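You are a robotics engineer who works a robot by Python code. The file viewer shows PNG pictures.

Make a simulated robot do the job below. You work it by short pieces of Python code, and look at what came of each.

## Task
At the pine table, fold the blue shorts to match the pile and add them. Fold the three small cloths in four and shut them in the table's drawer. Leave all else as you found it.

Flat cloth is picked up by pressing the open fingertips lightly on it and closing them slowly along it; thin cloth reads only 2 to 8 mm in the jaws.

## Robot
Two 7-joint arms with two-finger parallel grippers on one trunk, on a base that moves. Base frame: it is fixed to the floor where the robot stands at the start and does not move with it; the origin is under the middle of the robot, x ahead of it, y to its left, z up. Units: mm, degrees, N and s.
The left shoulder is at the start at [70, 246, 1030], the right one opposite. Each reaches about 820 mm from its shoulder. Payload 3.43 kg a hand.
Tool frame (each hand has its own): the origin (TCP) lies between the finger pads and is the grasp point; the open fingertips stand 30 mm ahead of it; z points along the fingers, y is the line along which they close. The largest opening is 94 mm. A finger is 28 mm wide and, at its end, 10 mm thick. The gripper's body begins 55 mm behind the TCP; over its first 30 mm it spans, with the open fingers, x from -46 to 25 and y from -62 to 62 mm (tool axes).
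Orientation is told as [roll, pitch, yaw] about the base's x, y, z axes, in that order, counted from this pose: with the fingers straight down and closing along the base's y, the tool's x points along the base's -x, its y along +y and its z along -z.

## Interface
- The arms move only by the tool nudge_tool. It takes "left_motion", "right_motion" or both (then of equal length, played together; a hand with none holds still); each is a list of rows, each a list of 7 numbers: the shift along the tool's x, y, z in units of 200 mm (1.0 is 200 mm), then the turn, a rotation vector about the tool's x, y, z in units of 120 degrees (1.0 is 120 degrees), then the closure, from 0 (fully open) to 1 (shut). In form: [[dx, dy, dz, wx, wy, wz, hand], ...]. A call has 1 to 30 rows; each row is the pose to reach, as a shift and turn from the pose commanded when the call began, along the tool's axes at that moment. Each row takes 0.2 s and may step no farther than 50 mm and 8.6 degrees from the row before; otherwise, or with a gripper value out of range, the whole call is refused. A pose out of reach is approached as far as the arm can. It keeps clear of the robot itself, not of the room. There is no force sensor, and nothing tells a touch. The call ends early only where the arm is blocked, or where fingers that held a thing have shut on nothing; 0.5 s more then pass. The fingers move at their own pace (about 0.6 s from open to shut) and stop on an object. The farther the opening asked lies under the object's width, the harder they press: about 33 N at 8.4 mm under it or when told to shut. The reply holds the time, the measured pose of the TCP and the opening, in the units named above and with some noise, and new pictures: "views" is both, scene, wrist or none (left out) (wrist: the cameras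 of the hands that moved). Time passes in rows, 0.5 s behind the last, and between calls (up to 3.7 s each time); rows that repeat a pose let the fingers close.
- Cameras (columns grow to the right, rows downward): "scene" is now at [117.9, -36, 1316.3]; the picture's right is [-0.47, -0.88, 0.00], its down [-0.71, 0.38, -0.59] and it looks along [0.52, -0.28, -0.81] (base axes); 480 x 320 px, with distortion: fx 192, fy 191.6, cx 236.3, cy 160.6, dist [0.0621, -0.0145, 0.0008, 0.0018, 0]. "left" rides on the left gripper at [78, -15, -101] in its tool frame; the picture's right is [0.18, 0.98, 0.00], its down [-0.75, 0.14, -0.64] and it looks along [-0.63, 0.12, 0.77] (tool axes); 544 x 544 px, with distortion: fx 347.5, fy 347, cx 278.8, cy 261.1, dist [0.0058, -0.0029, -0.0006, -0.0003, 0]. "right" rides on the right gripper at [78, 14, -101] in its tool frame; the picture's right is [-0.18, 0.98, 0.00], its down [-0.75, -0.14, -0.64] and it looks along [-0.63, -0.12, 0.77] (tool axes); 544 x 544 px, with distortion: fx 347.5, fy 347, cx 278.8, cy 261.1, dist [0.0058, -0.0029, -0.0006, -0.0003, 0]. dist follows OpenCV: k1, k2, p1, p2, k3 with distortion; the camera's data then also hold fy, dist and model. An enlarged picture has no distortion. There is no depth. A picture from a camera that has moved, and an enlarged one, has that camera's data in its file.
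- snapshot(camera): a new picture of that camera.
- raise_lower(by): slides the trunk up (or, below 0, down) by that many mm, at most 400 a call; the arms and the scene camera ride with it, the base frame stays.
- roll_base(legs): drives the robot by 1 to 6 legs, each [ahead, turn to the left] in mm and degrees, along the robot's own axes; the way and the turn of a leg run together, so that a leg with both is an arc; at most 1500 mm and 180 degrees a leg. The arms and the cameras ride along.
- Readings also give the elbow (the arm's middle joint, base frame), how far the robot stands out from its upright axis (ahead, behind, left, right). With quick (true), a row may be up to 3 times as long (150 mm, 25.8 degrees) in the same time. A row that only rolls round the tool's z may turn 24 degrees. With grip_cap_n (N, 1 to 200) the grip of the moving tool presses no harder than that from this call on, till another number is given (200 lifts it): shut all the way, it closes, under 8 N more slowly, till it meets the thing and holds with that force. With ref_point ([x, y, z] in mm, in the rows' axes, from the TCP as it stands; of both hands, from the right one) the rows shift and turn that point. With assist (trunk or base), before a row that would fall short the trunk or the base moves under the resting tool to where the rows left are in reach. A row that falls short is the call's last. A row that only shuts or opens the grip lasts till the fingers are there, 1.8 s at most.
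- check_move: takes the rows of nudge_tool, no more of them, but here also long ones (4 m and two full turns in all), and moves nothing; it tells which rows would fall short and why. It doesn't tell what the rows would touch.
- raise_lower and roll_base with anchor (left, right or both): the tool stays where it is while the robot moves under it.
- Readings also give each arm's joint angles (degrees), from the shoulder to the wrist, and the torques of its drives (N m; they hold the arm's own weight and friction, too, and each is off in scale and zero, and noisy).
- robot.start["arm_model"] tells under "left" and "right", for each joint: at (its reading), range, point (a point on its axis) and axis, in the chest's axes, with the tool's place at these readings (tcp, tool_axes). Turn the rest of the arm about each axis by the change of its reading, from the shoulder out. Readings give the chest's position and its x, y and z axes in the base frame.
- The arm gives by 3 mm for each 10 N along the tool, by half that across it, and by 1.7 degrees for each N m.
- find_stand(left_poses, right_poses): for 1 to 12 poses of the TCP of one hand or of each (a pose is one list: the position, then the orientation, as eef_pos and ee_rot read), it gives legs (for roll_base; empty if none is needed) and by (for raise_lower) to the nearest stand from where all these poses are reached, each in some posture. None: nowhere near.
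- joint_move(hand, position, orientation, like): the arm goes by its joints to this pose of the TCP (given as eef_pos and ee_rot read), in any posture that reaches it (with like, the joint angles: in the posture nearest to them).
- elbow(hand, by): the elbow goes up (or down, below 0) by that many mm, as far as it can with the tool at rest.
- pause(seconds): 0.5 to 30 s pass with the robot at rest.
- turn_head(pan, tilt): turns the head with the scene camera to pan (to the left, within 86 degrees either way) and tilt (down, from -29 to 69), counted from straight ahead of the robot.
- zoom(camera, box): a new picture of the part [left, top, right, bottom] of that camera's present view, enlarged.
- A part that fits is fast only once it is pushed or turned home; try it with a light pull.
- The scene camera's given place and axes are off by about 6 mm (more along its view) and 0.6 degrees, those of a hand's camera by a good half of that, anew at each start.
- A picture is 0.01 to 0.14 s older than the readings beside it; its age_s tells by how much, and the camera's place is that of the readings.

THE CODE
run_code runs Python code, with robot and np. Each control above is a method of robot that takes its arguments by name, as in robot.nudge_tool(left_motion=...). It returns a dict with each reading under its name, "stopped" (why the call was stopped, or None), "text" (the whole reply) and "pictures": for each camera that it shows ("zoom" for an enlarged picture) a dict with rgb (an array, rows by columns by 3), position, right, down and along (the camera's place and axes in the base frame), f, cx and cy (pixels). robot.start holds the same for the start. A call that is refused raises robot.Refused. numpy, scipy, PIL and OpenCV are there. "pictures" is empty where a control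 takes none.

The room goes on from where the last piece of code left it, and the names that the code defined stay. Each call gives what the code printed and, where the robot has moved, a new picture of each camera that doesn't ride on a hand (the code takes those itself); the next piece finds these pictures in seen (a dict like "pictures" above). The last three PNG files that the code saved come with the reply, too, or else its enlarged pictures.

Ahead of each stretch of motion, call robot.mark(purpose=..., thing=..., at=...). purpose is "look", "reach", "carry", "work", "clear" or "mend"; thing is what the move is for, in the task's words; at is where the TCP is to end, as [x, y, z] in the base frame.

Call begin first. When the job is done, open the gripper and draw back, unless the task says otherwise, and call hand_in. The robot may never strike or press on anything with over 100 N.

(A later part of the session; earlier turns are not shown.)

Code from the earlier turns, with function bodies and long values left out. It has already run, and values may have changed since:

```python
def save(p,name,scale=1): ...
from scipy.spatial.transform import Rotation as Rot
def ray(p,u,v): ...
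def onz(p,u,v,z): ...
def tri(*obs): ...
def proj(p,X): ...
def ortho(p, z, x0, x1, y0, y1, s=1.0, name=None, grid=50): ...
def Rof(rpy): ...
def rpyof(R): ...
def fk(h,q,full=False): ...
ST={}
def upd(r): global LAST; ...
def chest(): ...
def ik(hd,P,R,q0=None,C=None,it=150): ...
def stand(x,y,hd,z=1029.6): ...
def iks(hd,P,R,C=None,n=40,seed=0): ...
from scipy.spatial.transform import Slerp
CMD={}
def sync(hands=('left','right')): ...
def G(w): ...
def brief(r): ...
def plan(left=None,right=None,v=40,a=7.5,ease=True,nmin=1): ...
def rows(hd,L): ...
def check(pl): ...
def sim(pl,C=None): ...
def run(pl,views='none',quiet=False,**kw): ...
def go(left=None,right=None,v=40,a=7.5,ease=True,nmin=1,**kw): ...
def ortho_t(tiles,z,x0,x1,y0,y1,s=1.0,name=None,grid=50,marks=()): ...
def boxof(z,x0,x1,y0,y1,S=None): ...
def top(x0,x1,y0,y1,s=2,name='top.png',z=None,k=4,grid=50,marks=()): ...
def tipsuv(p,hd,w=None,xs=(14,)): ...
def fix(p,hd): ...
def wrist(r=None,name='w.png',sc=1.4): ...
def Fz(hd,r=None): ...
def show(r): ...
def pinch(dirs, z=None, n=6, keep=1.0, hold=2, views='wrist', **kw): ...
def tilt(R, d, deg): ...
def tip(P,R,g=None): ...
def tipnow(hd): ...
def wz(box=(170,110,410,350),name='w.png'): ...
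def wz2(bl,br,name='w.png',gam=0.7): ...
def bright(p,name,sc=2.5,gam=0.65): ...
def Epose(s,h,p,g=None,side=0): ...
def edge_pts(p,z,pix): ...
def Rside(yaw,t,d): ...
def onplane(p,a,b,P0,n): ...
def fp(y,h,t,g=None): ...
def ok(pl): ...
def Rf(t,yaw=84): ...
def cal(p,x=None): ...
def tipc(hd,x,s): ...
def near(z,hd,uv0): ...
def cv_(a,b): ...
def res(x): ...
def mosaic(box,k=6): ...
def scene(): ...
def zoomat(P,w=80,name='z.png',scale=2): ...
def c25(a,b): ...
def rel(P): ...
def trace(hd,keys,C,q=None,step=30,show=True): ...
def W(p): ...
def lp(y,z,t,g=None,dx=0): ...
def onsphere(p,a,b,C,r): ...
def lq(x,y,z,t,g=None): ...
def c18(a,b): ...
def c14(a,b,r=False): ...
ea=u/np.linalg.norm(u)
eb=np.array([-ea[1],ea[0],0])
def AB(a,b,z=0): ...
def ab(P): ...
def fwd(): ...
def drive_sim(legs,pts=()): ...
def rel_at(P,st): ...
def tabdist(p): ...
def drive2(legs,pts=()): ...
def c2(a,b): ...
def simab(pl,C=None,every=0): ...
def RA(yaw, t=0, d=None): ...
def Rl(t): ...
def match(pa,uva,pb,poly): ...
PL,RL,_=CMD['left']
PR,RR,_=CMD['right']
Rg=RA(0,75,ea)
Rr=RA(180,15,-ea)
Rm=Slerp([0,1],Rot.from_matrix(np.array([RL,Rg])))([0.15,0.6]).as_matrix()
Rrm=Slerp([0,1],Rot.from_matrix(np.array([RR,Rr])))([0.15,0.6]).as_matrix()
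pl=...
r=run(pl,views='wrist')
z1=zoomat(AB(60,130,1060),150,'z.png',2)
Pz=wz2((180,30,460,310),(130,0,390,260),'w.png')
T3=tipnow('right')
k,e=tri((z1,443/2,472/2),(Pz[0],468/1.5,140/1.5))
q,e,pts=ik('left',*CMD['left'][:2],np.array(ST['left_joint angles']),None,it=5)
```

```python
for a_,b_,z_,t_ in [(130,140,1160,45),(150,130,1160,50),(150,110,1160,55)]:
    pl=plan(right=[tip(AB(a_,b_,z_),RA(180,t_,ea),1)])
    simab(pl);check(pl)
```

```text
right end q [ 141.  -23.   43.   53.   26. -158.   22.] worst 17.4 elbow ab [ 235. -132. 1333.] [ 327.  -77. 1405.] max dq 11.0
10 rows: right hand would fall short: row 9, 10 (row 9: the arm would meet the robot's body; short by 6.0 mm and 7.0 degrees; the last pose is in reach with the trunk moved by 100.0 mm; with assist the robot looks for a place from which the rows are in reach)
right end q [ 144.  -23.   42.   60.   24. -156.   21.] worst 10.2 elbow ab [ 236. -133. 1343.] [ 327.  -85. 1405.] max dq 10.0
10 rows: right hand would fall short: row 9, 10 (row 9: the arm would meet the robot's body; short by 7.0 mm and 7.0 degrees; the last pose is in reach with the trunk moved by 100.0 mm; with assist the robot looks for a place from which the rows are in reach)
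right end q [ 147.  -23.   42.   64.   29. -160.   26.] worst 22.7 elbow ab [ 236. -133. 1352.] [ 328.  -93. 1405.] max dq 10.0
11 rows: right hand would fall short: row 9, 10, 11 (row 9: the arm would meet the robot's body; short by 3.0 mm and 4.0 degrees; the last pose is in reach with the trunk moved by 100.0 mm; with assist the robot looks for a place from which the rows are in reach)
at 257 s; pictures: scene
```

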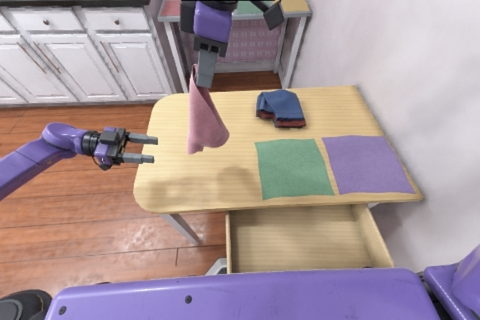

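```python
for a_,b_,z_,t_,yw in [(200,130,1125,45,180),(230,130,1125,45,180),(200,130,1125,40,160),(200,130,1125,45,200),(170,110,1125,40,180)]:
    d=Rot.from_euler('z',yw-180,degrees=True).apply(ea)
    pl=plan(right=[tip(AB(a_,b_,z_),RA(yw,t_,d),1)])
    simab(pl);print(robot.check_move(right_motion=rows('right',pl['right']))['text'][:200])
```

```text
right end q [ 147.  -13.   44.   78.    5. -133.    9.] worst 0.0 elbow ab [ 282. -133. 1367.] [ 330.  -91. 1406.] max dq 6.0
every row is in reach
right end q [ 152.  -13.   38.   83.    3. -124.   -1.] worst 0.0 elbow ab [ 286. -133. 1382.] [ 334. -110. 1406.] max dq 6.0
every row is in reach
right end q [ 143.  -14.   37.   68.   24. -142.   25.] worst 0.0 elbow ab [ 278. -133. 1353.] [ 329.  -76. 1405.] max dq 10.0
every row is in reach
right end q [ 156.  -10.   46.   91.  -12. -112.  -15.] worst 0.0 elbow ab [ 295. -134. 1395.] [ 335. -126. 1406.] max dq 8.0
every row is in reach
right end q [ 148.  -13.   47.   78.    8. -131.   10.] worst 0.0 elbow ab [ 281. -134. 1372.] [ 330.  -98. 1406.] max dq 7.0
every row is in reach
at 257 s; pictures: scene
```

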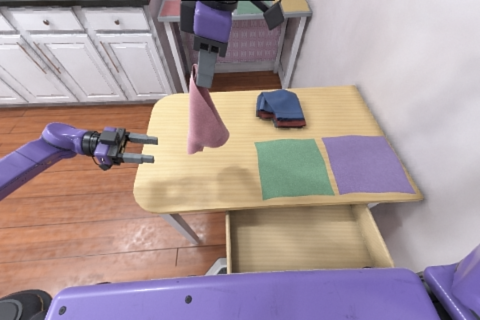

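```python
d=Rot.from_euler('z',-8,degrees=True).apply(ea)
pl=plan(right=[tip(AB(190,130,1135),RA(172,45,d),1)],left=[tip(AB(0,125,945),Rg,G(55))])
ok(pl)
robot.mark(purpose='reach',thing='second corner of the pink cloth',at=pl['left'][-1][0].tolist())
r=run(pl,views='wrist')
L,R=wrist(r,'w.png')
z1=zoomat(AB(170,130,1000),150,'z.png',2)
```

```text
t 260.6 stop None
 left [554.4, -340.4, 952.6] [0.4, -75.0, -6.4] w 55.1 q [54, 70, 108, 107, 137, 60, 71] el [170.0, -578.0, 1078.0]
 right [752.2, -352.6, 1155.8] [0.1, 44.8, 166.0] w 5.2 q [143, -15, 43, 69, 17, -146, 22] el [835.0, -573.0, 1353.0]
 base [654.1, -809.8, 84.1] chest z 1145.6
left joints allow a turn about the tool's z of: [250.0, -110.0]
right joints allow a turn about the tool's z of: [0.0, -210.0]
at 262 s; pictures: scene, w.png, z.png
```

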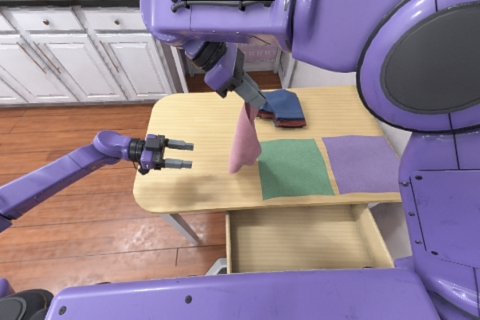

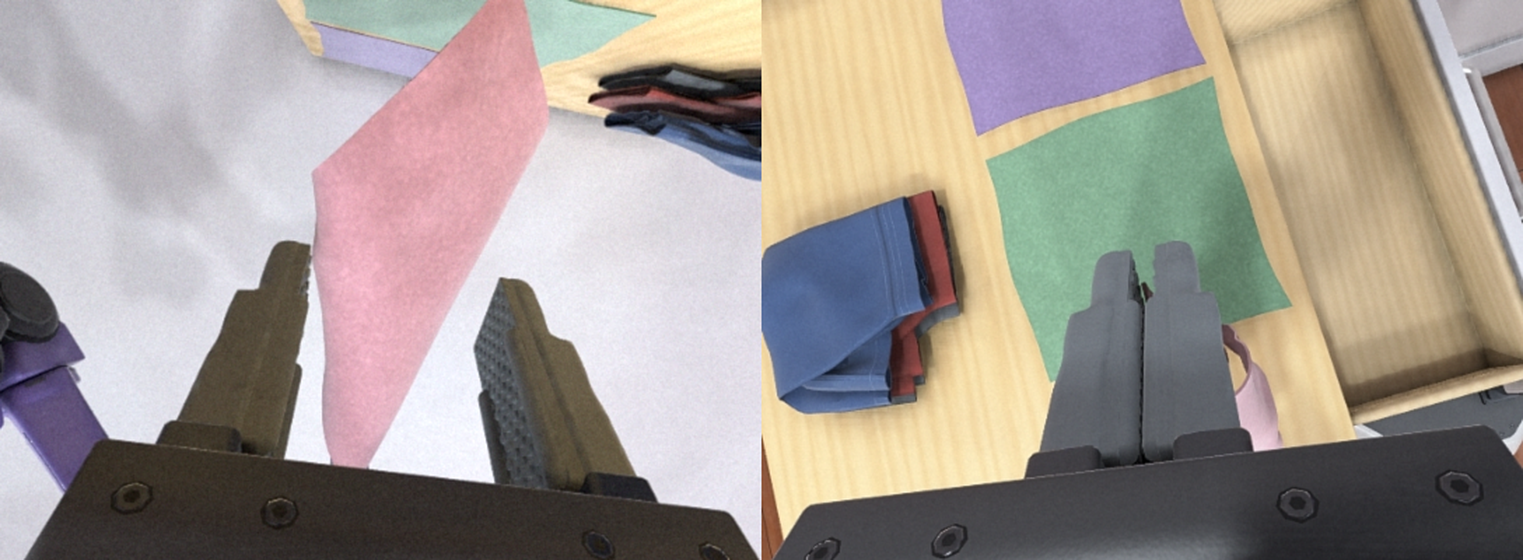

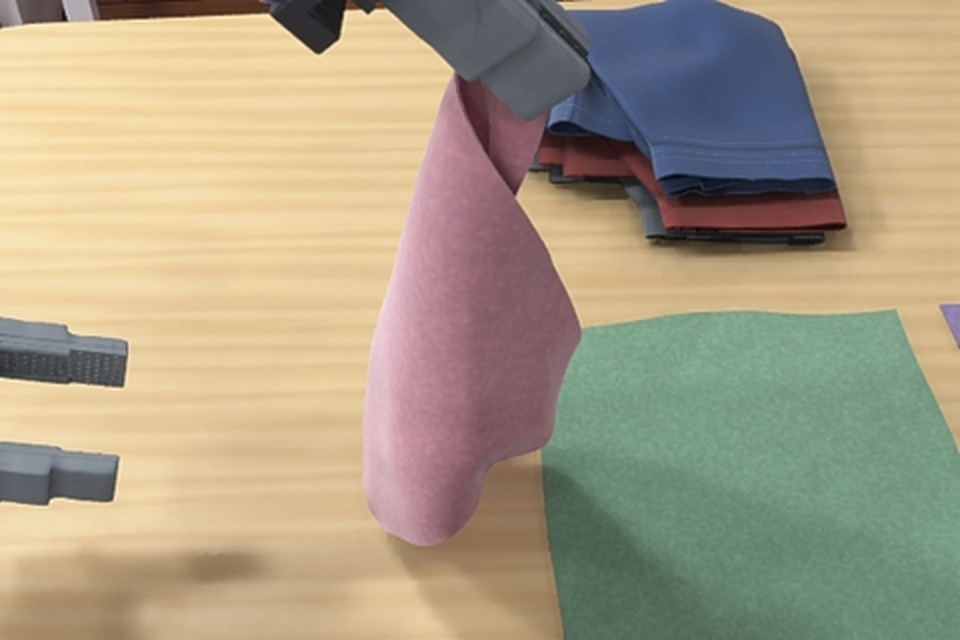

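```python
def dr(az): return np.cos(np.radians(az))*ea+np.sin(np.radians(az))*eb
def RR_(yaw,t): return RA(yaw,t,dr(yaw))      # fingers lean away from the camera side (camera below)
print(ST['trunk travel left (down, up)'])
for yw,t_ in [(85,35),(70,35),(55,35),(45,25)]:
    pl=plan(right=[tip(AB(150,210,1140),RR_(140,5),1),tip(AB(80,310,1145),RR_(yw,t_),1)],
            left=[tip(AB(-20,135,945),RR_(30,75),G(55)),tip(AB(-30,165,945),RR_(58,75),G(55))])
    simab(pl);print(len(pl['left']),robot.check_move(**{hd+'_motion':rows(hd,L[:30]) for hd,L in pl.items()})['text'][:300])
```

```text
[-726.0, 114.0]
left end q [ 74.  80.  75. 138. 162. -33. 109.] worst 0.3 elbow ab [-411. -225. 1079.] [-389. -157. 1117.] max dq 17.0
right end q [143. -13.  39.  63. -24. -68.  75.] worst 0.2 elbow ab [ 279.  -85. 1352.] [ 379.  -60. 1371.] max dq 10.0
18 every row is in reach
left end q [ 78.  80.  71. 138. 161. -33. 110.] worst 0.1 elbow ab [-411. -225. 1080.] [-389. -157. 1120.] max dq 15.0
right end q [134. -15.  48.  52. -33. -88.  98.] worst 0.2 elbow ab [ 272.  -84. 1321.] [ 377.  -48. 1371.] max dq 12.0
19 every row is in reach
left end q [ 82.  80.  67. 138. 160. -34. 111.] worst 0.1 elbow ab [-411. -225. 1080.] [-389. -157. 1123.] max dq 13.0
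right end q [ 121.  -21.   61.   32.  -40. -110.  116.] worst 0.2 elbow ab [ 239.  -82. 1269.] [ 376.  -30. 1369.] max dq 12.0
21 every row is in reach
left end q [ 84.  80.  65. 138. 160. -34. 112.] worst 0.1 elbow ab [-411. -225. 1080.] [-389. -157. 1125.] max dq 12.0
right end q [ 117.  -20.   55.   15.  -22. -122.  122.] worst 80.9 elbow ab [ 232.  -75. 1249.] [ 375.  -18. 1361.] max dq 19.0
22 right hand would fall short: row 20, 21, 22 (row 20: the arm would meet the robot's body; short by 5.0 mm and 4.0 degrees; no clear posture reaches the last pose from here; it does with the base 200.0 mm ahead and 0.0 to the left; it does with the tool turned by [21.0, 17.0, 13.0] degrees about the
at 268 s; pictures: scene
```

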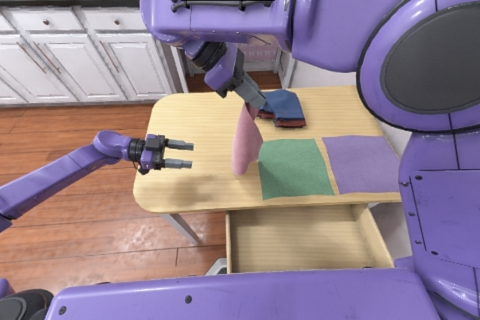

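```python
z1=zoomat(AB(170,130,1000),150,'z.png',2)
L,R=wrist(None,'w.png')
```

```text
at 269 s; pictures: z.png, w.png
```

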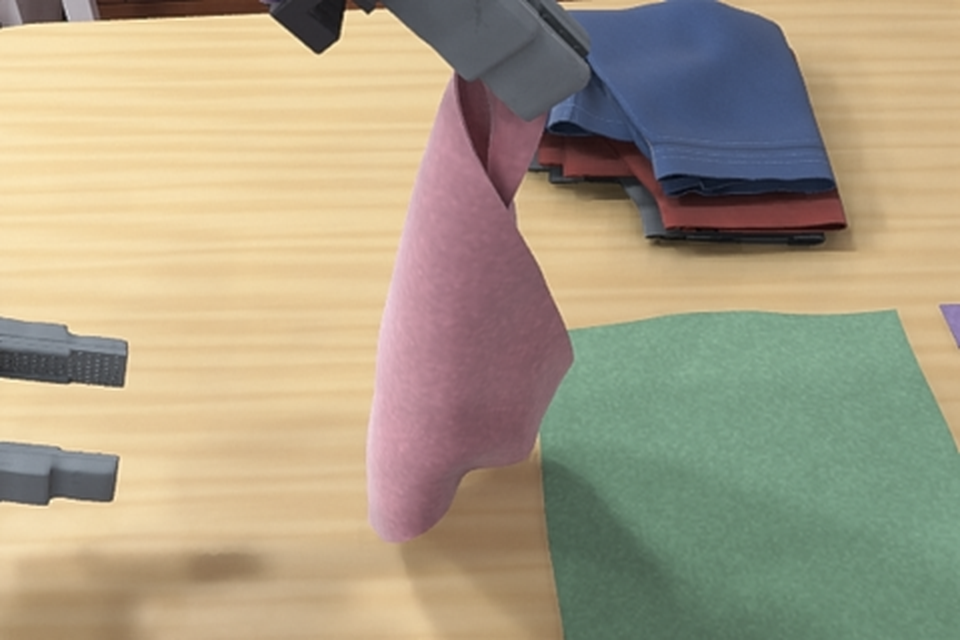

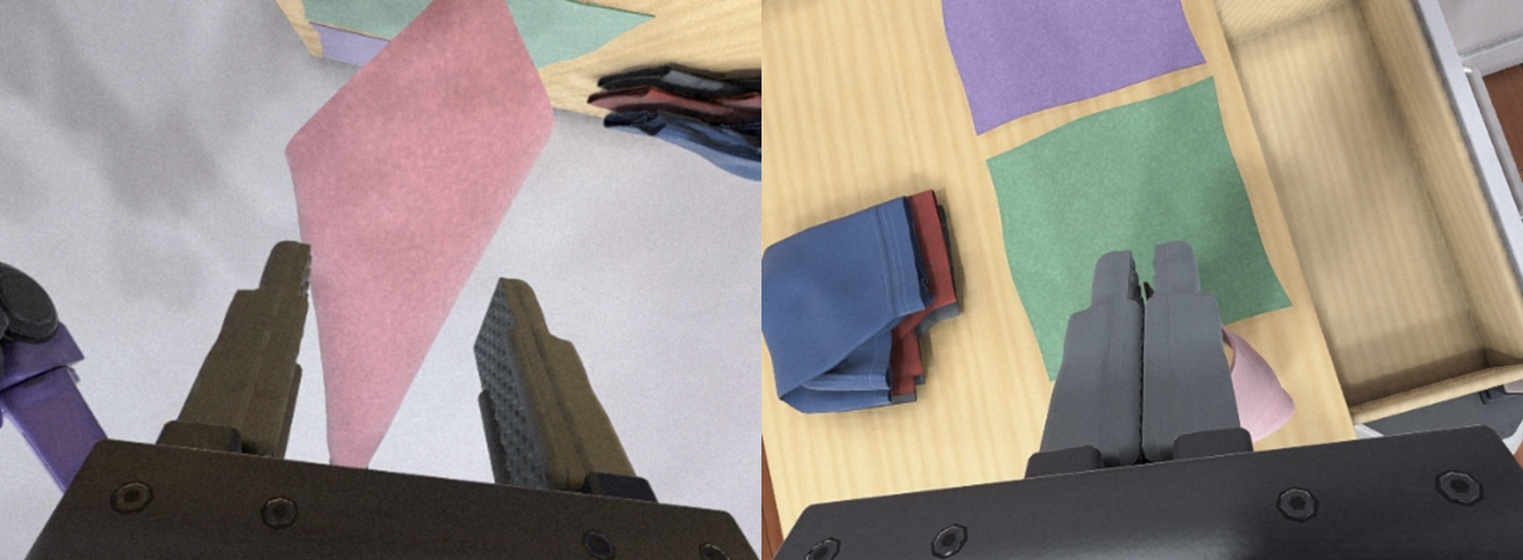

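```python
pl=plan(right=[tip(AB(150,210,1140),RR_(135,5),1),tip(AB(80,310,1145),RR_(72,35),1)],
        left=[tip(AB(-20,135,945),RR_(30,75),G(55)),tip(AB(-30,165,945),RR_(55,75),G(55))])
ok(pl)
robot.mark(purpose='reach',thing='second corner of the pink cloth',at=pl['left'][-1][0].tolist())
r=run(pl,views='none')
z1=zoomat(AB(70,300,1000),120,'z.png',2)
L,R=wrist(None,'w.png')
```

```text
t 274.1 stop None
 left [538.4, -321.9, 952.6] [0.2, -75.1, 48.8] w 55.1 q [43, 81, 108, 136, 163, -25, 99] el [144.0, -628.0, 1100.0]
 right [675.8, -182.8, 1169.1] [0.4, -35.2, 65.9] w 5.2 q [132, -12, 53, 54, -38, -88, 99] el [850.0, -539.0, 1321.0]
 base [654.1, -809.8, 84.1] chest z 1146.1
left joints allow a turn about the tool's z of: [360.0, -70.0]
right joints allow a turn about the tool's z of: [60.0, -280.0]
at 276 s; pictures: scene, z.png, w.png
```

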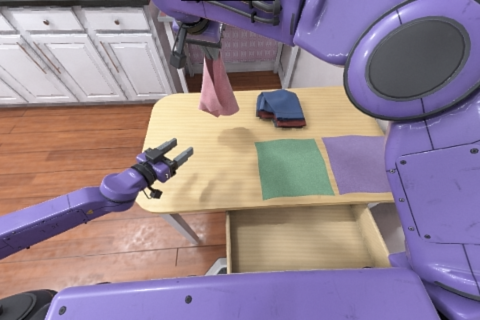

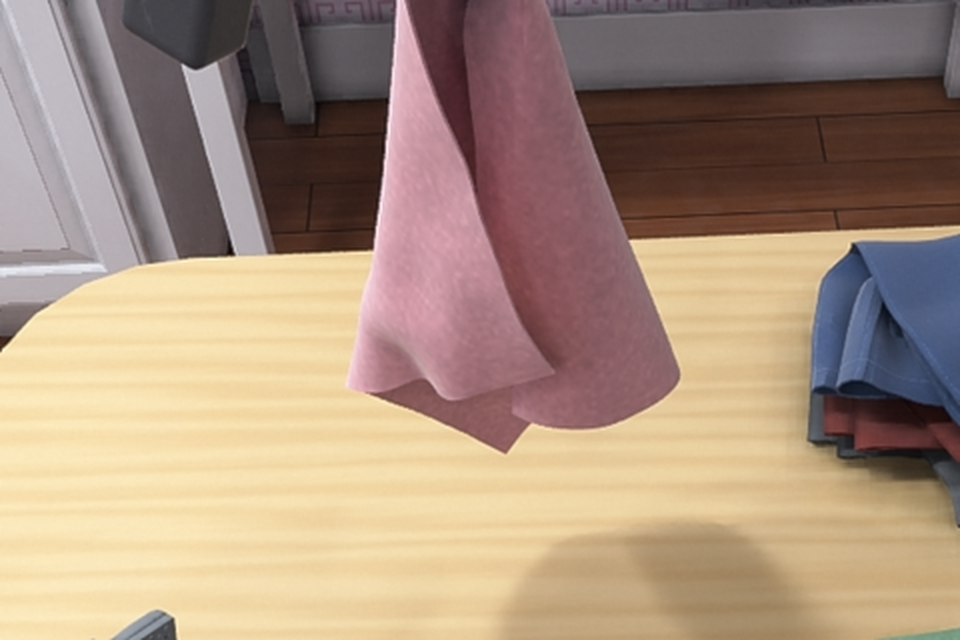

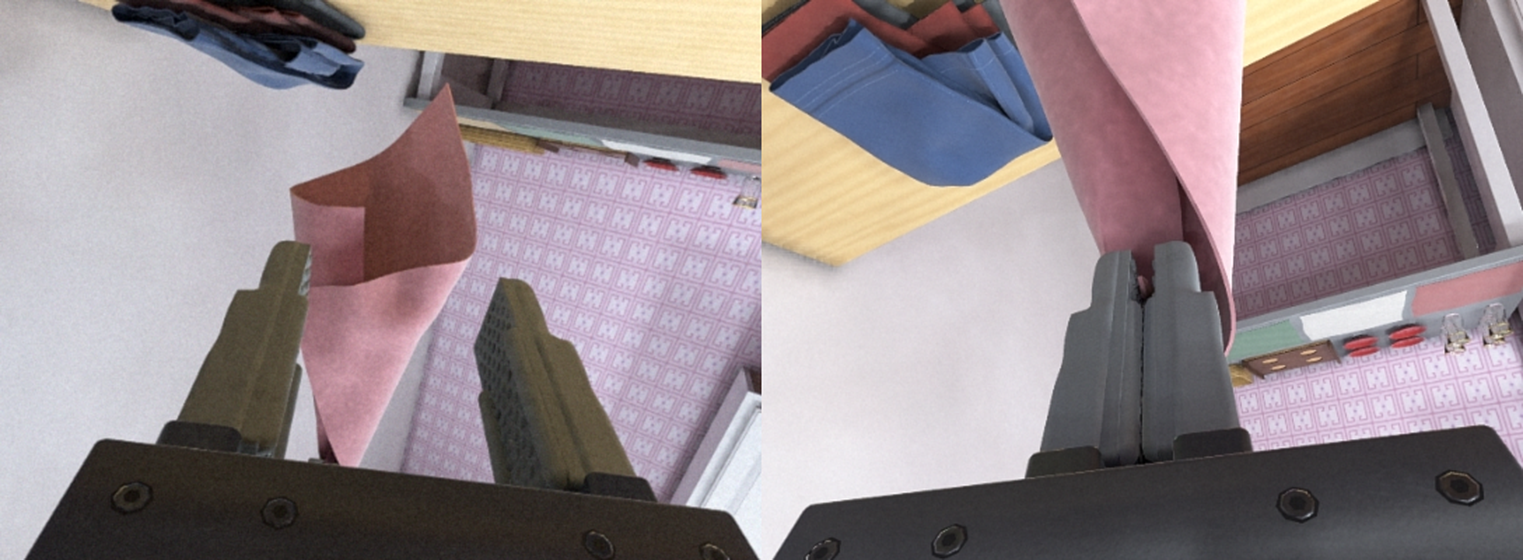

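```python
z1=zoomat(AB(80,300,960),72,'z.png',2)
lz=fix(robot.zoom(camera='left',box=[180,40,380,240])['pictures']['zoom'],'left')
bright(lz,'l.png',1.5,0.8)
```

```text
at 277 s; pictures: z.png, l.png
```

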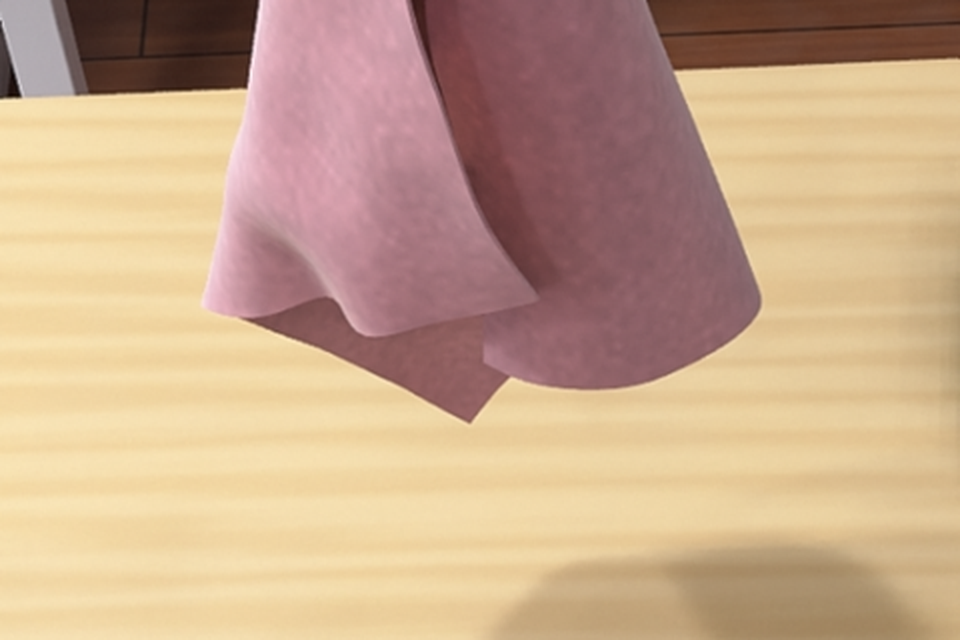

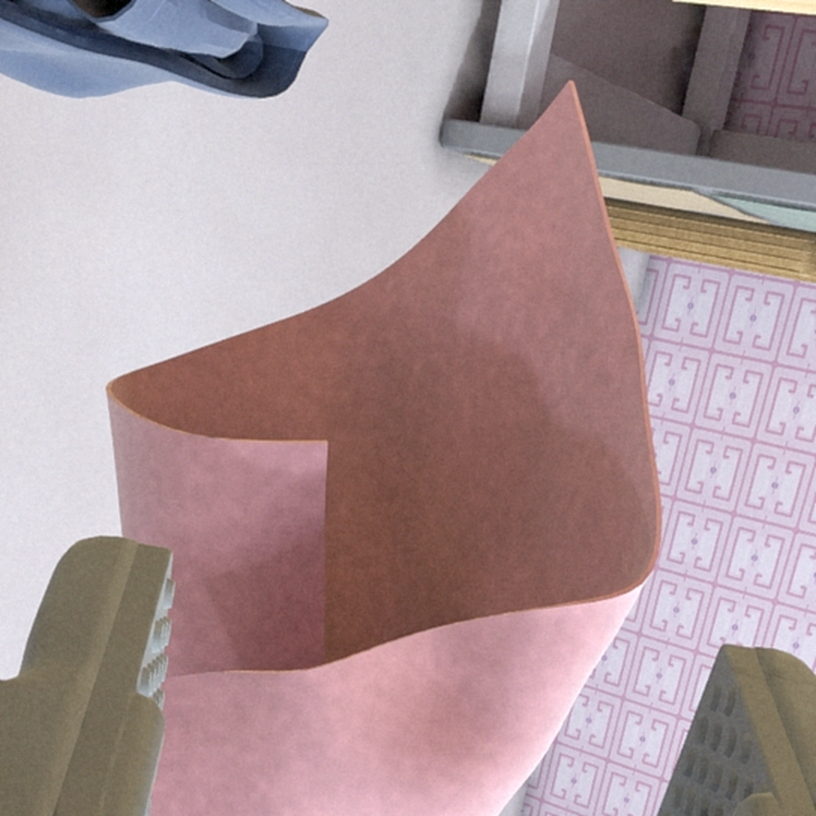

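```python
def s2(u,v): return (u/2-0.25,v/2-0.25)
def l15(u,v): return (u/1.5-0.17,v/1.5-0.17)
P2,e=tri((z1,*s2(484,361)),(lz,*l15(328,441)));print('P2',ab(P2).round(),e)
P1,e=tri((z1,*s2(470,423)),(lz,*l15(572,81)));print('P1',ab(P1).round(),e)
def curve(pa,A,ca,pb,B,cb):
    B=np.array(B,float);t=np.linspace(0,len(B)-1,200);Bd=np.c_[np.interp(t,range(len(B)),B[:,0]),np.interp(t,range(len(B)),B[:,1])]
    for u,v in A:
        res=[tri((pa,*ca(u,v)),(pb,*cb(*q))) for q in Bd];i=int(np.argmin([x[1][0] for x in res]))
        print((u,v),Bd[i].round(),ab(res[i][0]).round(),res[i][1][0])
curve(z1,[(520,378),(560,387),(610,389),(660,378),(710,353),(750,322)],s2,lz,[(328,441),(270,440),(200,436),(150,422),(120,405),(107,388),(120,375),(200,348)],l15)
print()
curve(z1,[(500,311),(440,323),(370,336),(330,297),(290,307),(240,317),(205,303)],s2,lz,[(60,700),(170,677),(250,670),(320,666),(400,637),(500,612),(600,597),(645,583),(660,530),(650,420)],l15)
print()
curve(z1,[(280,332),(330,356),(400,387)],s2,lz,[(660,530),(650,420),(635,310),(605,200),(572,81)],l15)
print(np.linalg.norm(P2-tipnow('right')))
```

```text
P2 [ 80. 303. 941.] [0.9, 0.9]
P1 [ 69. 360. 861.] [0.8, 0.8]
(520, 378) [279. 440.] [ 89. 295. 942.] 0.1
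(560, 387) [222. 437.] [100. 290. 944.] 0.0
(610, 389) [168. 427.] [113. 287. 945.] 0.0
(660, 378) [133. 413.] [127. 291. 944.] 0.0
(710, 353) [115. 399.] [140. 300. 944.] 0.0
(750, 322) [110. 392.] [152. 310. 945.] 0.0

(500, 311) [177. 676.] [ 88. 268. 991.] 0.1
(440, 323) [242. 671.] [ 72. 271. 986.] 0.1
(370, 336) [326. 664.] [ 54. 274. 979.] 0.1
(330, 297) [443. 626.] [ 42. 298. 971.] 0.0
(290, 307) [502. 612.] [ 31. 302. 965.] 0.1
(240, 317) [579. 600.] [ 17. 306. 959.] 0.1
(205, 303) [645. 582.] [  7. 316. 954.] 0.7

(280, 332) [651. 433.] [ 21. 334. 926.] 0.1
(330, 356) [639. 338.] [ 33. 342. 909.] 0.1
(400, 387) [609. 216.] [ 50. 352. 886.] 0.1
203.4274424295513
at 277 s; pictures: none, as the robot has not moved
```

```python
Rq=RR_(15,115);zq=Rq[:,2]
Tg=AB(106,267,1004)
wl=[tip(AB(-15,205,955),RR_(35,95),G(50)),tip(Tg-90*zq,Rq,G(44))]
wr=[tip(AB(80,297,1175),RR_(72,35),1),tip(AB(80,280,1195),RR_(72,35),1)]
pl=plan(left=wl,right=wr);simab(pl);print(len(pl['left']));ok(pl)
# later
wl2=wl+[tip(Tg,Rq,1),tip(AB(20,220,1030),RR_(5,70),1),tip(AB(-50,150,1080),RR_(0,25),1),tip(AB(-50,200,930),RR_(0,25),1),tip(AB(-50,60,815),RR_(0,25),1)]
for yw in (10,25):
  Rf=RA(yw,50,-dr(yw))
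  wr2=wr+[wr[-1],tip(AB(120,220,1160),RA(45,10,-dr(45)),1),tip(AB(140,150,1080),Rf,1),tip(AB(140,200,930),Rf,1),tip(AB(140,60,815),Rf,1)]
  for k in (4,5,6,7): simab(plan(left=wl2[:k],right=wr2[:k]))
  print()
```

```text
left end q [ 84.  38.  49.  75.  90. -93. 172.] worst 221.5 elbow ab [-406. -203. 1083.] [-284.  -20. 1151.] max dq 39.0
right end q [138. -10.  56.  56. -34. -94. 101.] worst 0.1 elbow ab [ 284.  -61. 1320.] [ 292.  -43. 1344.] max dq 1.0
9
left hand would fall short: row 4, 5, 6, 7, 8, 9 (row 4: joint 7 at its end (1 is at the shoulder); short by 13.0 mm and 8.0 degrees; another posture of the arm reaches the last pose; with assist the robot looks for a place from which the rows are in reach)
Traceback (most recent call last):
  File "code115", line 6, in <module>
    pl=plan(left=wl,right=wr);simab(pl);print(len(pl['left']));ok(pl)
                                                               ~~^^^^
  File "code46", line 5, in ok
    print(r['text']);raise RuntimeError('not in reach')
                     ^^^^^^^^^^^^^^^^^^^^^^^^^^^^^^^^^^
RuntimeError: not in reach
at 277 s; pictures: scene
```

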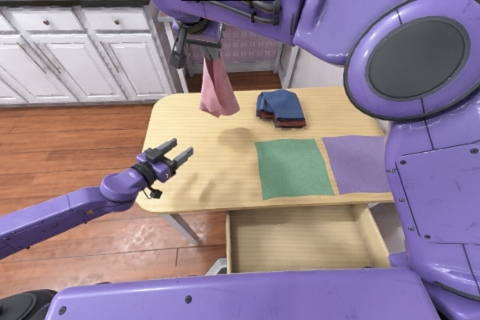

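```python
wl=[tip(AB(-20,175,950),RR_(25,78),G(50)),tip(Tg-90*zq,Rq,G(44))]
pl=plan(left=wl,right=wr);simab(pl);print(len(pl['left']));ok(pl)
wl2=wl+[tip(Tg,Rq,1),tip(AB(20,220,1030),RR_(5,70),1),tip(AB(-50,150,1080),RR_(0,25),1),tip(AB(-50,200,930),RR_(0,25),1),tip(AB(-50,60,815),RR_(0,25),1)]
for yw in (10,25):
  Rf=RA(yw,50,-dr(yw))
  wr2=wr+[wr[-1],tip(AB(120,220,1160),RA(45,10,-dr(45)),1),tip(AB(140,150,1080),Rf,1),tip(AB(140,200,930),Rf,1),tip(AB(140,60,815),Rf,1)]
  for k in (3,4,5,6,7): simab(plan(left=wl2[:k],right=wr2[:k]))
  print()
```

```text
left end q [ 30.  35. 137.  75. 151.  71.  44.] worst 0.0 elbow ab [-408. -212.  943.] [-274. -116. 1108.] max dq 30.0
right end q [138. -10.  57.  56. -34. -94. 101.] worst 0.1 elbow ab [ 284.  -61. 1321.] [ 292.  -43. 1344.] max dq 1.0
11
left end q [ 36.  26. 135.  75. 150.  60.  50.] worst 0.1 elbow ab [-408. -212.  941.] [-234.  -85. 1108.] max dq 28.0
right end q [138. -10.  56.  56. -34. -94. 101.] worst 0.1 elbow ab [ 284.  -61. 1321.] [ 292.  -43. 1344.] max dq 1.0
left end q [ 69.  57. 111.  95. 124.  64.  93.] worst 0.1 elbow ab [-408. -211.  941.] [-235.  -65. 1108.] max dq 27.0
right end q [ 127.   -1.   61.   45.    8. -123.  128.] worst 0.1 elbow ab [ 280.  -61. 1307.] [ 338.  -20. 1344.] max dq 7.0
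left end q [101.  59.  98. 104.  84. 105. 106.] worst 0.1 elbow ab [-408. -211.  940.] [-234.  -78. 1184.] max dq 27.0
right end q [125.  41.  58.  99.  -0. -63. 125.] worst 0.1 elbow ab [ 284.  -61. 1271.] [ 537.  -22. 1344.] max dq 9.0
left end q [ 85.  55.  94.  97.  81.  87. 103.] worst 0.2 elbow ab [-408. -213.  941.] [-239.  -69. 1182.] max dq 31.0
right end q [105.  34.  57.  86.  -4. -57. 109.] worst 0.1 elbow ab [ 284.  -61. 1195.] [ 538.  -10. 1344.] max dq 8.0
left end q [ 70.  72.  88. 124.  71.  66. 120.] worst 0.3 elbow ab [-408. -212.  941.] [-239.  -70. 1180.] max dq 28.0
right end q [ 98.  42.  48. 111. -19. -28.  96.] worst 0.3 elbow ab [ 284.  -61. 1159.] [ 546.   -8. 1344.] max dq 9.0

left end q [ 36.  26. 135.  75. 150.  60.  50.] worst 0.1 elbow ab [-408. -212.  941.] [-234.  -85. 1108.] max dq 28.0
right end q [138. -10.  56.  56. -34. -94. 101.] worst 0.1 elbow ab [ 284.  -61. 1321.] [ 292.  -43. 1344.] max dq 1.0
left end q [ 69.  57. 111.  95. 124.  64.  93.] worst 0.1 elbow ab [-408. -211.  941.] [-235.  -65. 1108.] max dq 27.0
right end q [ 127.   -1.   61.   45.    8. -123.  128.] worst 0.1 elbow ab [ 280.  -61. 1307.] [ 338.  -20. 1344.] max dq 7.0
left end q [101.  59.  98. 104.  84. 105. 106.] worst 0.1 elbow ab [-408. -211.  940.] [-235.  -78. 1184.] max dq 27.0
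right end q [119.  34.  62.  87.   8. -82. 120.] worst 0.1 elbow ab [ 284.  -61. 1258.] [ 510.  -20. 1344.] max dq 7.0
left end q [ 85.  55.  94.  97.  81.  87. 103.] worst 0.2 elbow ab [-408. -213.  940.] [-234.  -69. 1182.] max dq 32.0
right end q [100.  26.  60.  71.   4. -78. 105.] worst 0.3 elbow ab [ 284.  -61. 1180.] [ 510.    9. 1344.] max dq 7.0
left end q [ 70.  72.  87. 124.  71.  66. 120.] worst 0.2 elbow ab [-408. -212.  941.] [-240.  -70. 1181.] max dq 28.0
right end q [ 96.  37.  51. 102. -13. -47.  92.] worst 0.2 elbow ab [ 284.  -61. 1152.] [ 524.   10. 1344.] max dq 9.0
at 277 s; pictures: scene
```

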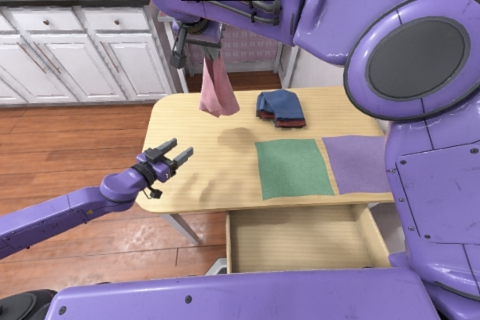

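```python
Rq=RR_(15,111);zq=Rq[:,2]
Tg=AB(106,257,1019)
wl=[tip(AB(-15,180,960),RR_(25,78),G(48)),tip(Tg-72*zq,Rq,G(44))]
wr=[tip(AB(80,290,1185),RR_(72,35),1),tip(AB(80,270,1210),RR_(72,35),1)]
pl=plan(left=wl,right=wr,a=6);simab(pl);ok(pl)
robot.mark(purpose='reach',thing='second corner of the pink cloth',at=tip(Tg,Rq)[0].tolist())
r=run(pl)
z1=zoomat(AB(80,270,1025),80,'z.png',2)
lz=fix(robot.zoom(camera='left',box=[130,30,430,330])['pictures']['zoom'],'left')
bright(lz,'l.png',1.5,0.8)
```

```text
left end q [ 31.  39. 138.  84. 151.  62.  52.] worst 0.0 elbow ab [-408. -210.  952.] [-290. -120. 1109.] max dq 30.0
right end q [140. -10.  57.  56. -32. -96. 101.] worst 0.1 elbow ab [ 284.  -68. 1321.] [ 294.  -43. 1351.] max dq 1.0
t 280.5 stop None
 left [608.5, -237.8, 982.6] [-180.0, -69.0, -171.0] w 46.0 q [29, 38, 140, 84, 148, 62, 54] el [273.0, -559.0, 946.0]
 right [671.0, -222.6, 1234.1] [0.3, -35.2, 66.0] w 5.2 q [141, -10, 56, 57, -31, -95, 100] el [854.0, -568.0, 1354.0]
 base [654.1, -809.8, 84.1] chest z 1145.8
left joints allow a turn about the tool's z of: [230.0, -120.0]
right joints allow a turn about the tool's z of: [70.0, -300.0]
at 281 s; pictures: scene, z.png, l.png
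```

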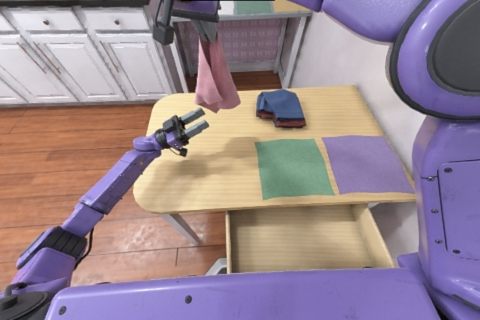

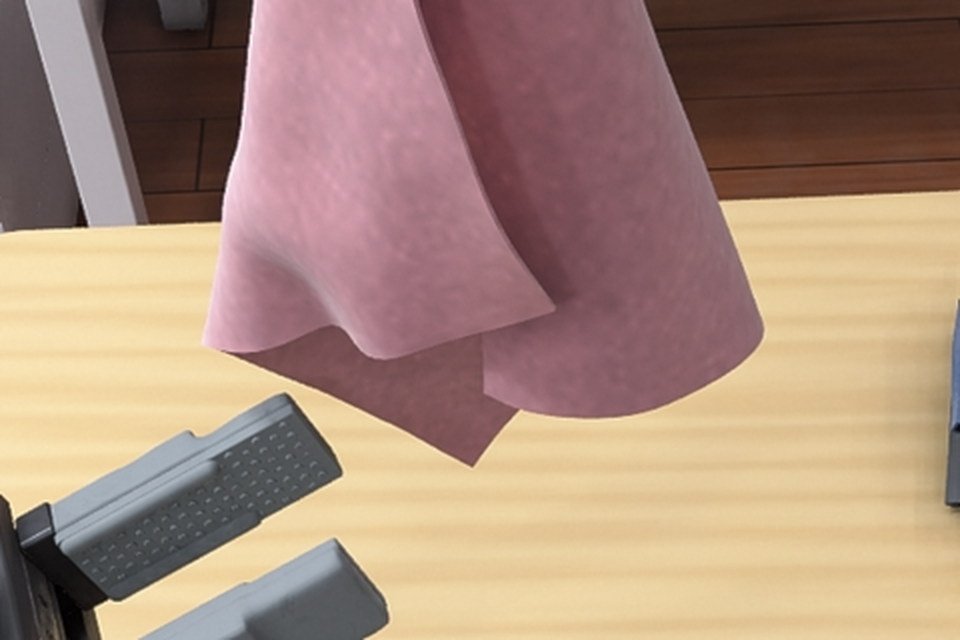

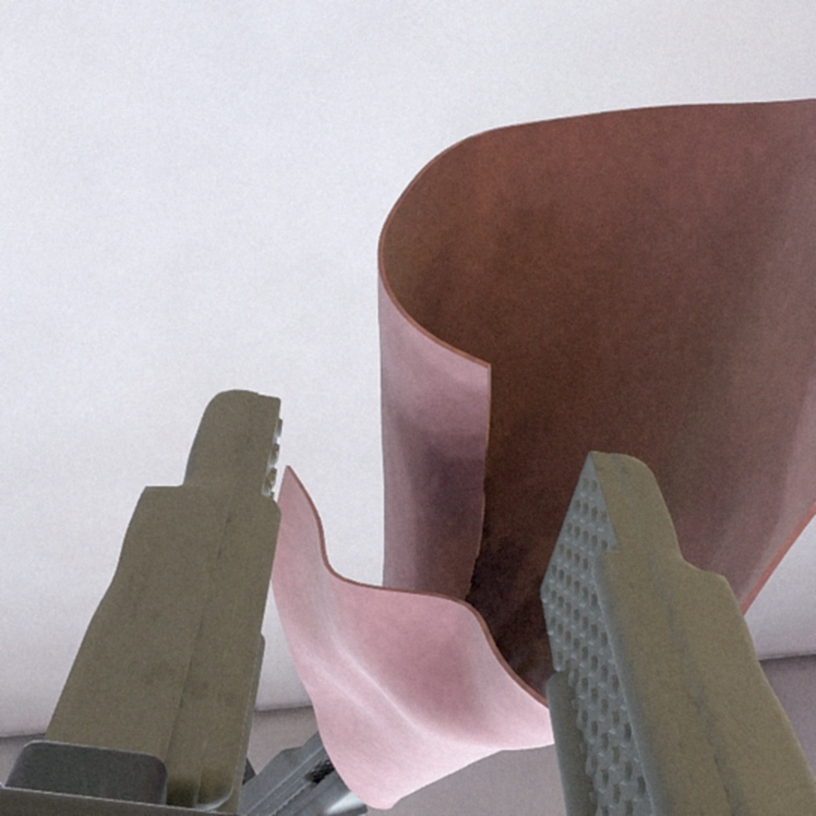

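```python
P2,e=tri((z1,*s2(484,393)),(lz,*l15(490,366)));print('P2',ab(P2).round(),e)
P4,e=tri((z1,*s2(556,310)),(lz,*l15(289,466)));print('P4',ab(P4).round(),e)
print('P2 in tool (from grasp tips)',(Rq.T@(P2-Tg)).round(), (Rq.T@(P4-Tg)).round())
curve(z1,[(520,409),(560,417),(610,418),(660,407)],s2,lz,[(490,366),(450,347),(420,328),(392,295),(379,258),(390,215),(420,170)],l15)
```

```text
P2 [  80.  263. 1005.] [0.8, 0.8]
P4 [ 102.  230. 1060.] [0.1, 0.1]
P2 in tool (from grasp tips) [  5.  13. -27.] [-43. -25.   4.]
(520, 409) [443. 343.] [  89.  256. 1007.] 0.0
(560, 417) [405. 310.] [  99.  250. 1008.] 0.0
(610, 418) [383. 269.] [ 113.  248. 1009.] 0.0
(660, 407) [387. 225.] [ 126.  251. 1009.] 0.0
at 281 s; pictures: none, as the robot has not moved
```

```python
Tg2=Tg+3*Rq[:,1]-1*Rq[:,0]
pl=plan(left=[tip(Tg2,Rq,G(44))],v=25)
P,R,_=pl['left'][-1]
pl['left']+=[(P,R,G(25)),(P,R,1),(P,R,1)]
r=run(pl)
z1=zoomat(AB(80,270,1025),80,'z.png',2)
lz=fix(robot.zoom(camera='left',box=[130,30,430,330])['pictures']['zoom'],'left')
bright(lz,'l.png',1.5,0.8)
```

```text
t 283.5 stop None
 left [673.5, -224.2, 1009.3] [-179.8, -69.0, -171.2] w 2.1 q [36, 30, 137, 82, 147, 54, 59] el [311.0, -531.0, 946.0]
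 right [671.1, -222.5, 1234.1] [0.3, -35.2, 66.0] w 5.2 q [141, -10, 56, 57, -31, -95, 100] el [854.0, -568.0, 1354.0]
 base [654.1, -809.8, 84.1] chest z 1145.8
left joints allow a turn about the tool's z of: [230.0, -120.0]
at 284 s; pictures: scene, z.png, l.png
```

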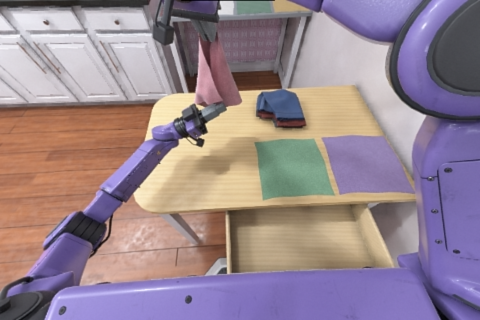

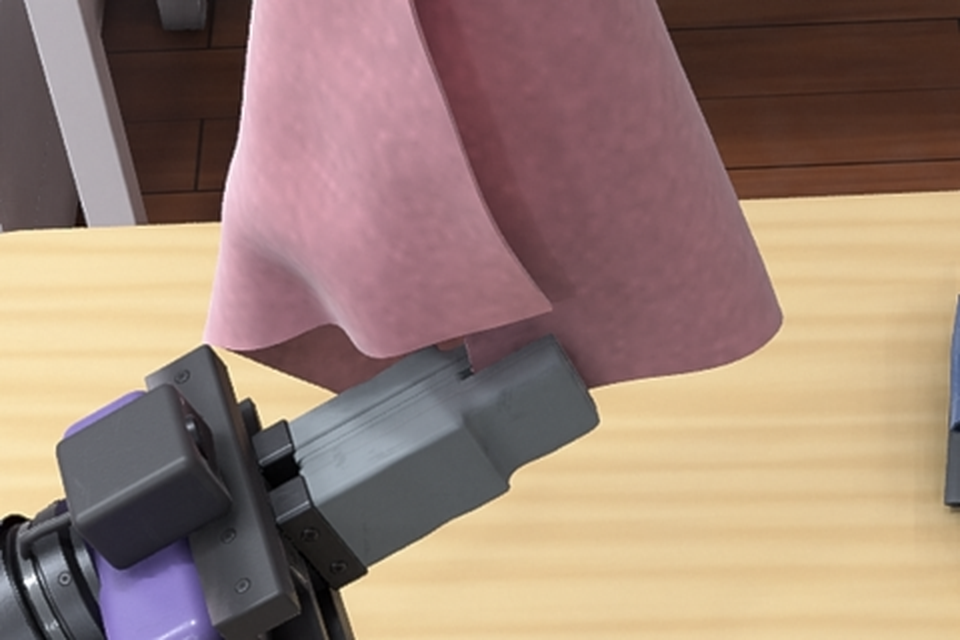

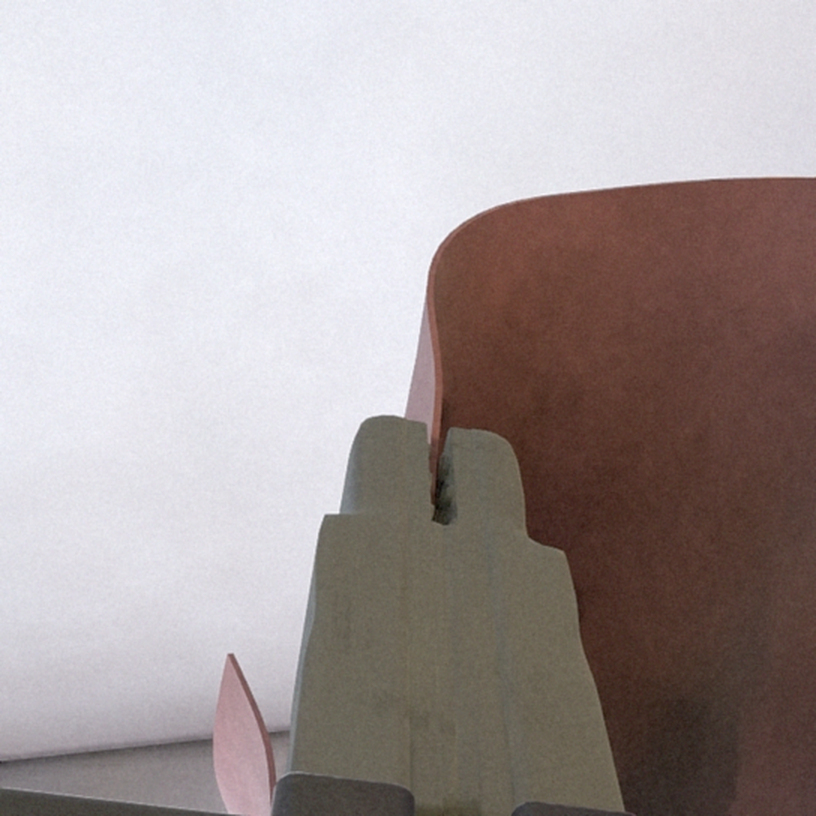

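```python
wl=[tip(AB(140,205,1030),RR_(15,108),1),tip(AB(112,140,1040),RR_(22,90),1),tip(AB(20,112,1060),RR_(20,55),1),tip(AB(-52,165,1080),RR_(0,21),1)]
wr=[tip(AB(75,275,1195),RR_(62,24),1),tip(AB(90,260,1175),RR_(47,4),1),tip(AB(118,225,1135),RR_(28,-25),1),tip(AB(130,170,1088),RR_(8,-50),1)]
pl=plan(left=wl,right=wr,v=32,a=7);simab(pl);ok(pl)
print([round(float(np.linalg.norm((l[0]+30*l[1][:,2])-(r_[0]+30*r_[1][:,2])))) for l,r_ in zip(pl['left'],pl['right'])])
```

```text
left end q [120.  54.  75. 100.  93.  99. 104.] worst 0.2 elbow ab [-402. -171.  941.] [-255.  -90. 1235.] max dq 21.0
right end q [112.  42.  75.  95. -14. -68. 139.] worst 285.7 elbow ab [ 227.  -64. 1227.] [ 539.   -0. 1343.] max dq 73.0
right hand would fall short: row 4, 5, 6, 7 (row 4: the arm would meet the robot's body; short by 2.0 mm and 3.0 degrees; another posture of the arm reaches the last pose; with assist the robot looks for a place from which the rows are in reach)
Traceback (most recent call last):
  File "code120", line 4, in <module>
    pl=plan(left=wl,right=wr,v=32,a=7);simab(pl);ok(pl)
                                                 ~~^^^^
  File "code46", line 5, in ok
    print(r['text']);raise RuntimeError('not in reach')
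                     ^^^^^^^^^^^^^^^^^^^^^^^^^^^^^^^^^^
RuntimeError: not in reach
at 284 s; pictures: scene
```

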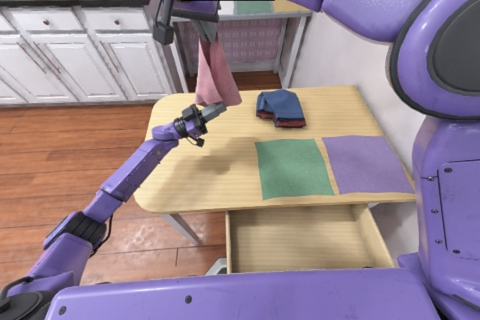

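```python
wl=[tip(AB(165,170,1007),RR_(15,106),1),tip(AB(145,85,1005),RR_(22,88),1),tip(AB(42,78,1036),RR_(20,55),1),tip(AB(-52,160,1075),RR_(0,21),1)]
wr=[tip(AB(100,240,1172),RR_(62,26),1),tip(AB(125,205,1140),RR_(47,4),1),tip(AB(140,190,1110),RR_(28,-25),1),tip(AB(130,165,1083),RR_(8,-50),1)]
pl=plan(left=wl,right=wr,v=32,a=7);simab(pl);ok(pl)
print([round(float(np.linalg.norm((l[0]+30*l[1][:,2])-(r_[0]+30*r_[1][:,2])))) for l,r_ in zip(pl['left'],pl['right'])])
```

```text
left end q [148.  43.  38. 102. 123.  80.  98.] worst 0.1 elbow ab [-383. -183.  931.] [-253.  -96. 1325.] max dq 30.0
right end q [129.  36.  53.  97.   6. -61. 122.] worst 0.2 elbow ab [ 293.  -70. 1289.] [ 518.  -35. 1356.] max dq 6.0
[191, 191, 192, 191, 189, 189, 187, 180, 171, 164, 162, 164, 167, 167, 167, 167, 170, 177, 182]
at 284 s; pictures: scene
```

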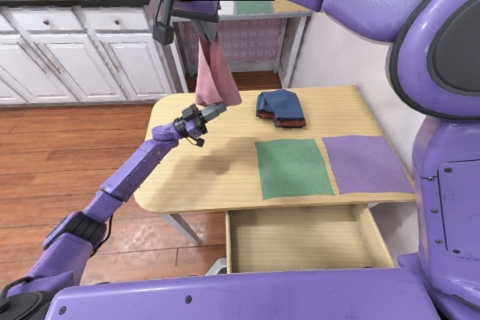

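```python
wl=[tip(AB(165,170,1007),RR_(10,106),1),tip(AB(145,85,1005),RR_(10,88),1),tip(AB(42,78,1036),RR_(10,55),1),tip(AB(-52,160,1075),RR_(0,21),1)]
pl=plan(left=wl,right=wr,v=32,a=7);simab(pl);ok(pl)
robot.mark(purpose='work',thing='pink cloth: spread by two corners',at=pl['left'][-1][0].tolist())
r=run(pl)
z1=zoomat(AB(40,165,990),170,'z.png',2)
L,R=wrist(None,'w.png')
```

```text
left end q [108.  56.  90. 102.  84. 105. 105.] worst 0.1 elbow ab [-399. -161.  937.] [-252.  -83. 1202.] max dq 12.0
right end q [129.  36.  53.  97.   6. -61. 122.] worst 0.2 elbow ab [ 293.  -70. 1289.] [ 518.  -35. 1356.] max dq 7.0
t 288.2 stop None
 left [523.9, -301.3, 1103.5] [0.0, -20.9, -5.8] w 2.1 q [109, 56, 88, 102, 85, 104, 105] el [214.0, -515.0, 1206.0]
 right [739.8, -316.1, 1101.3] [0.4, 50.0, 2.2] w 5.2 q [129, 36, 53, 97, 5, -60, 122] el [1082.0, -577.0, 1286.0]
 base [654.1, -809.8, 84.1] chest z 1145.2
left joints allow a turn about the tool's z of: [270.0, -70.0]
right joints allow a turn about the tool's z of: [80.0, -350.0]
at 290 s; pictures: scene, z.png, w.png
```

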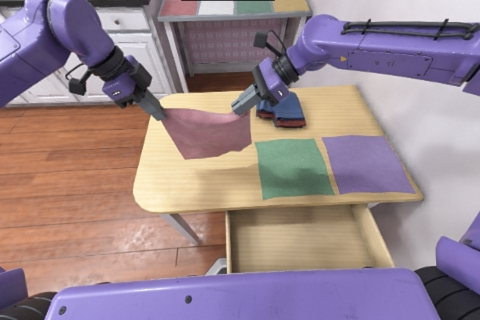

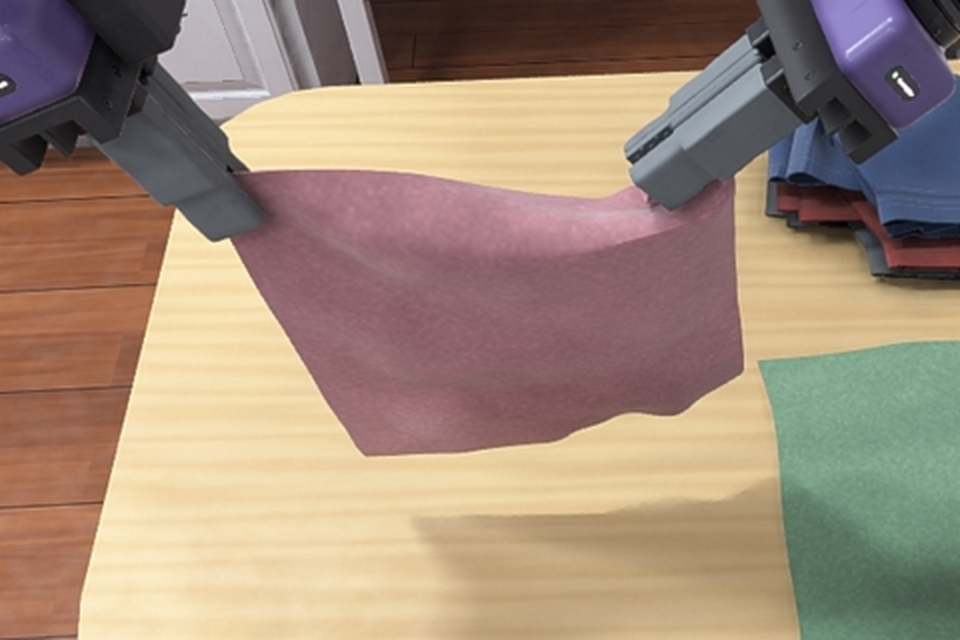

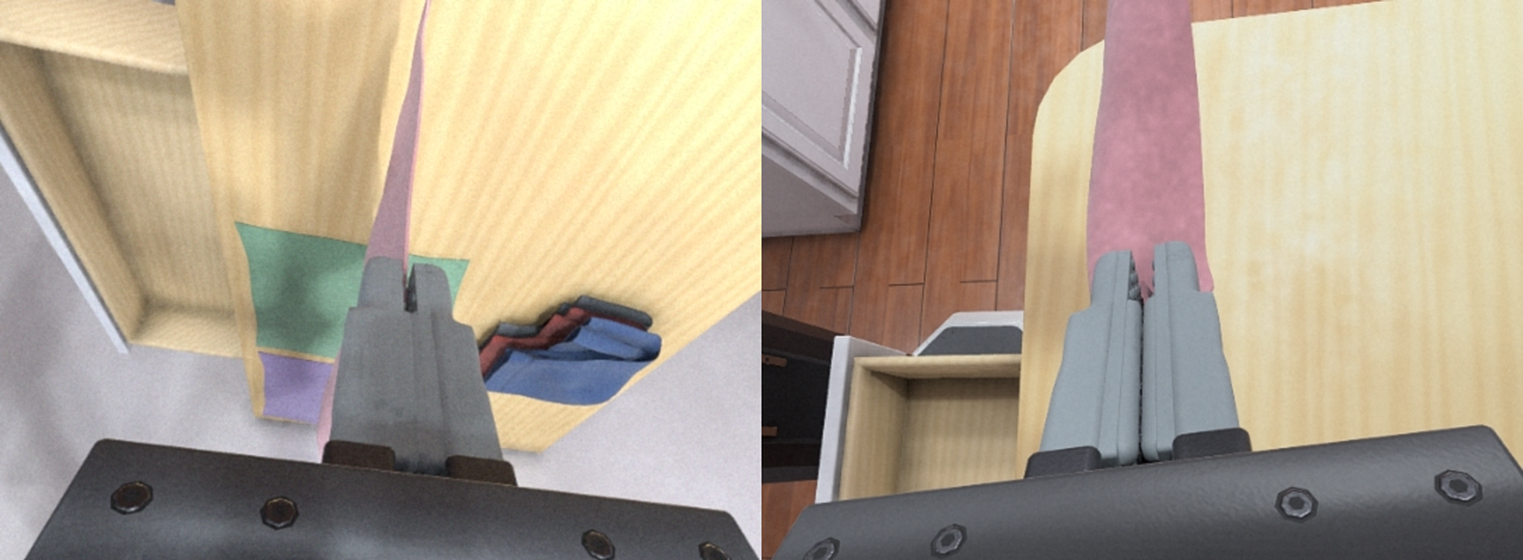

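```python
z2=zoomat(AB(110,165,1060),75,'z.png',2)
for nm,(u,v) in dict(P1=(366,456),P4=(744,370),P4b=(680,415),P2=(240,172),tr=(733,185)).items():
    print(nm,ab(onplane(z1,*s2(u,v),AB(0,165,0),eb)).round() if 'onplane' in globals() else None)
```

```text
P1 [-47. 165. 864.]
P4 [185. 165. 935.]
P4b [149. 165. 893.]
P2 [ -49.  165. 1096.]
tr [ 172.  165. 1076.]
at 290 s; pictures: z.png
```

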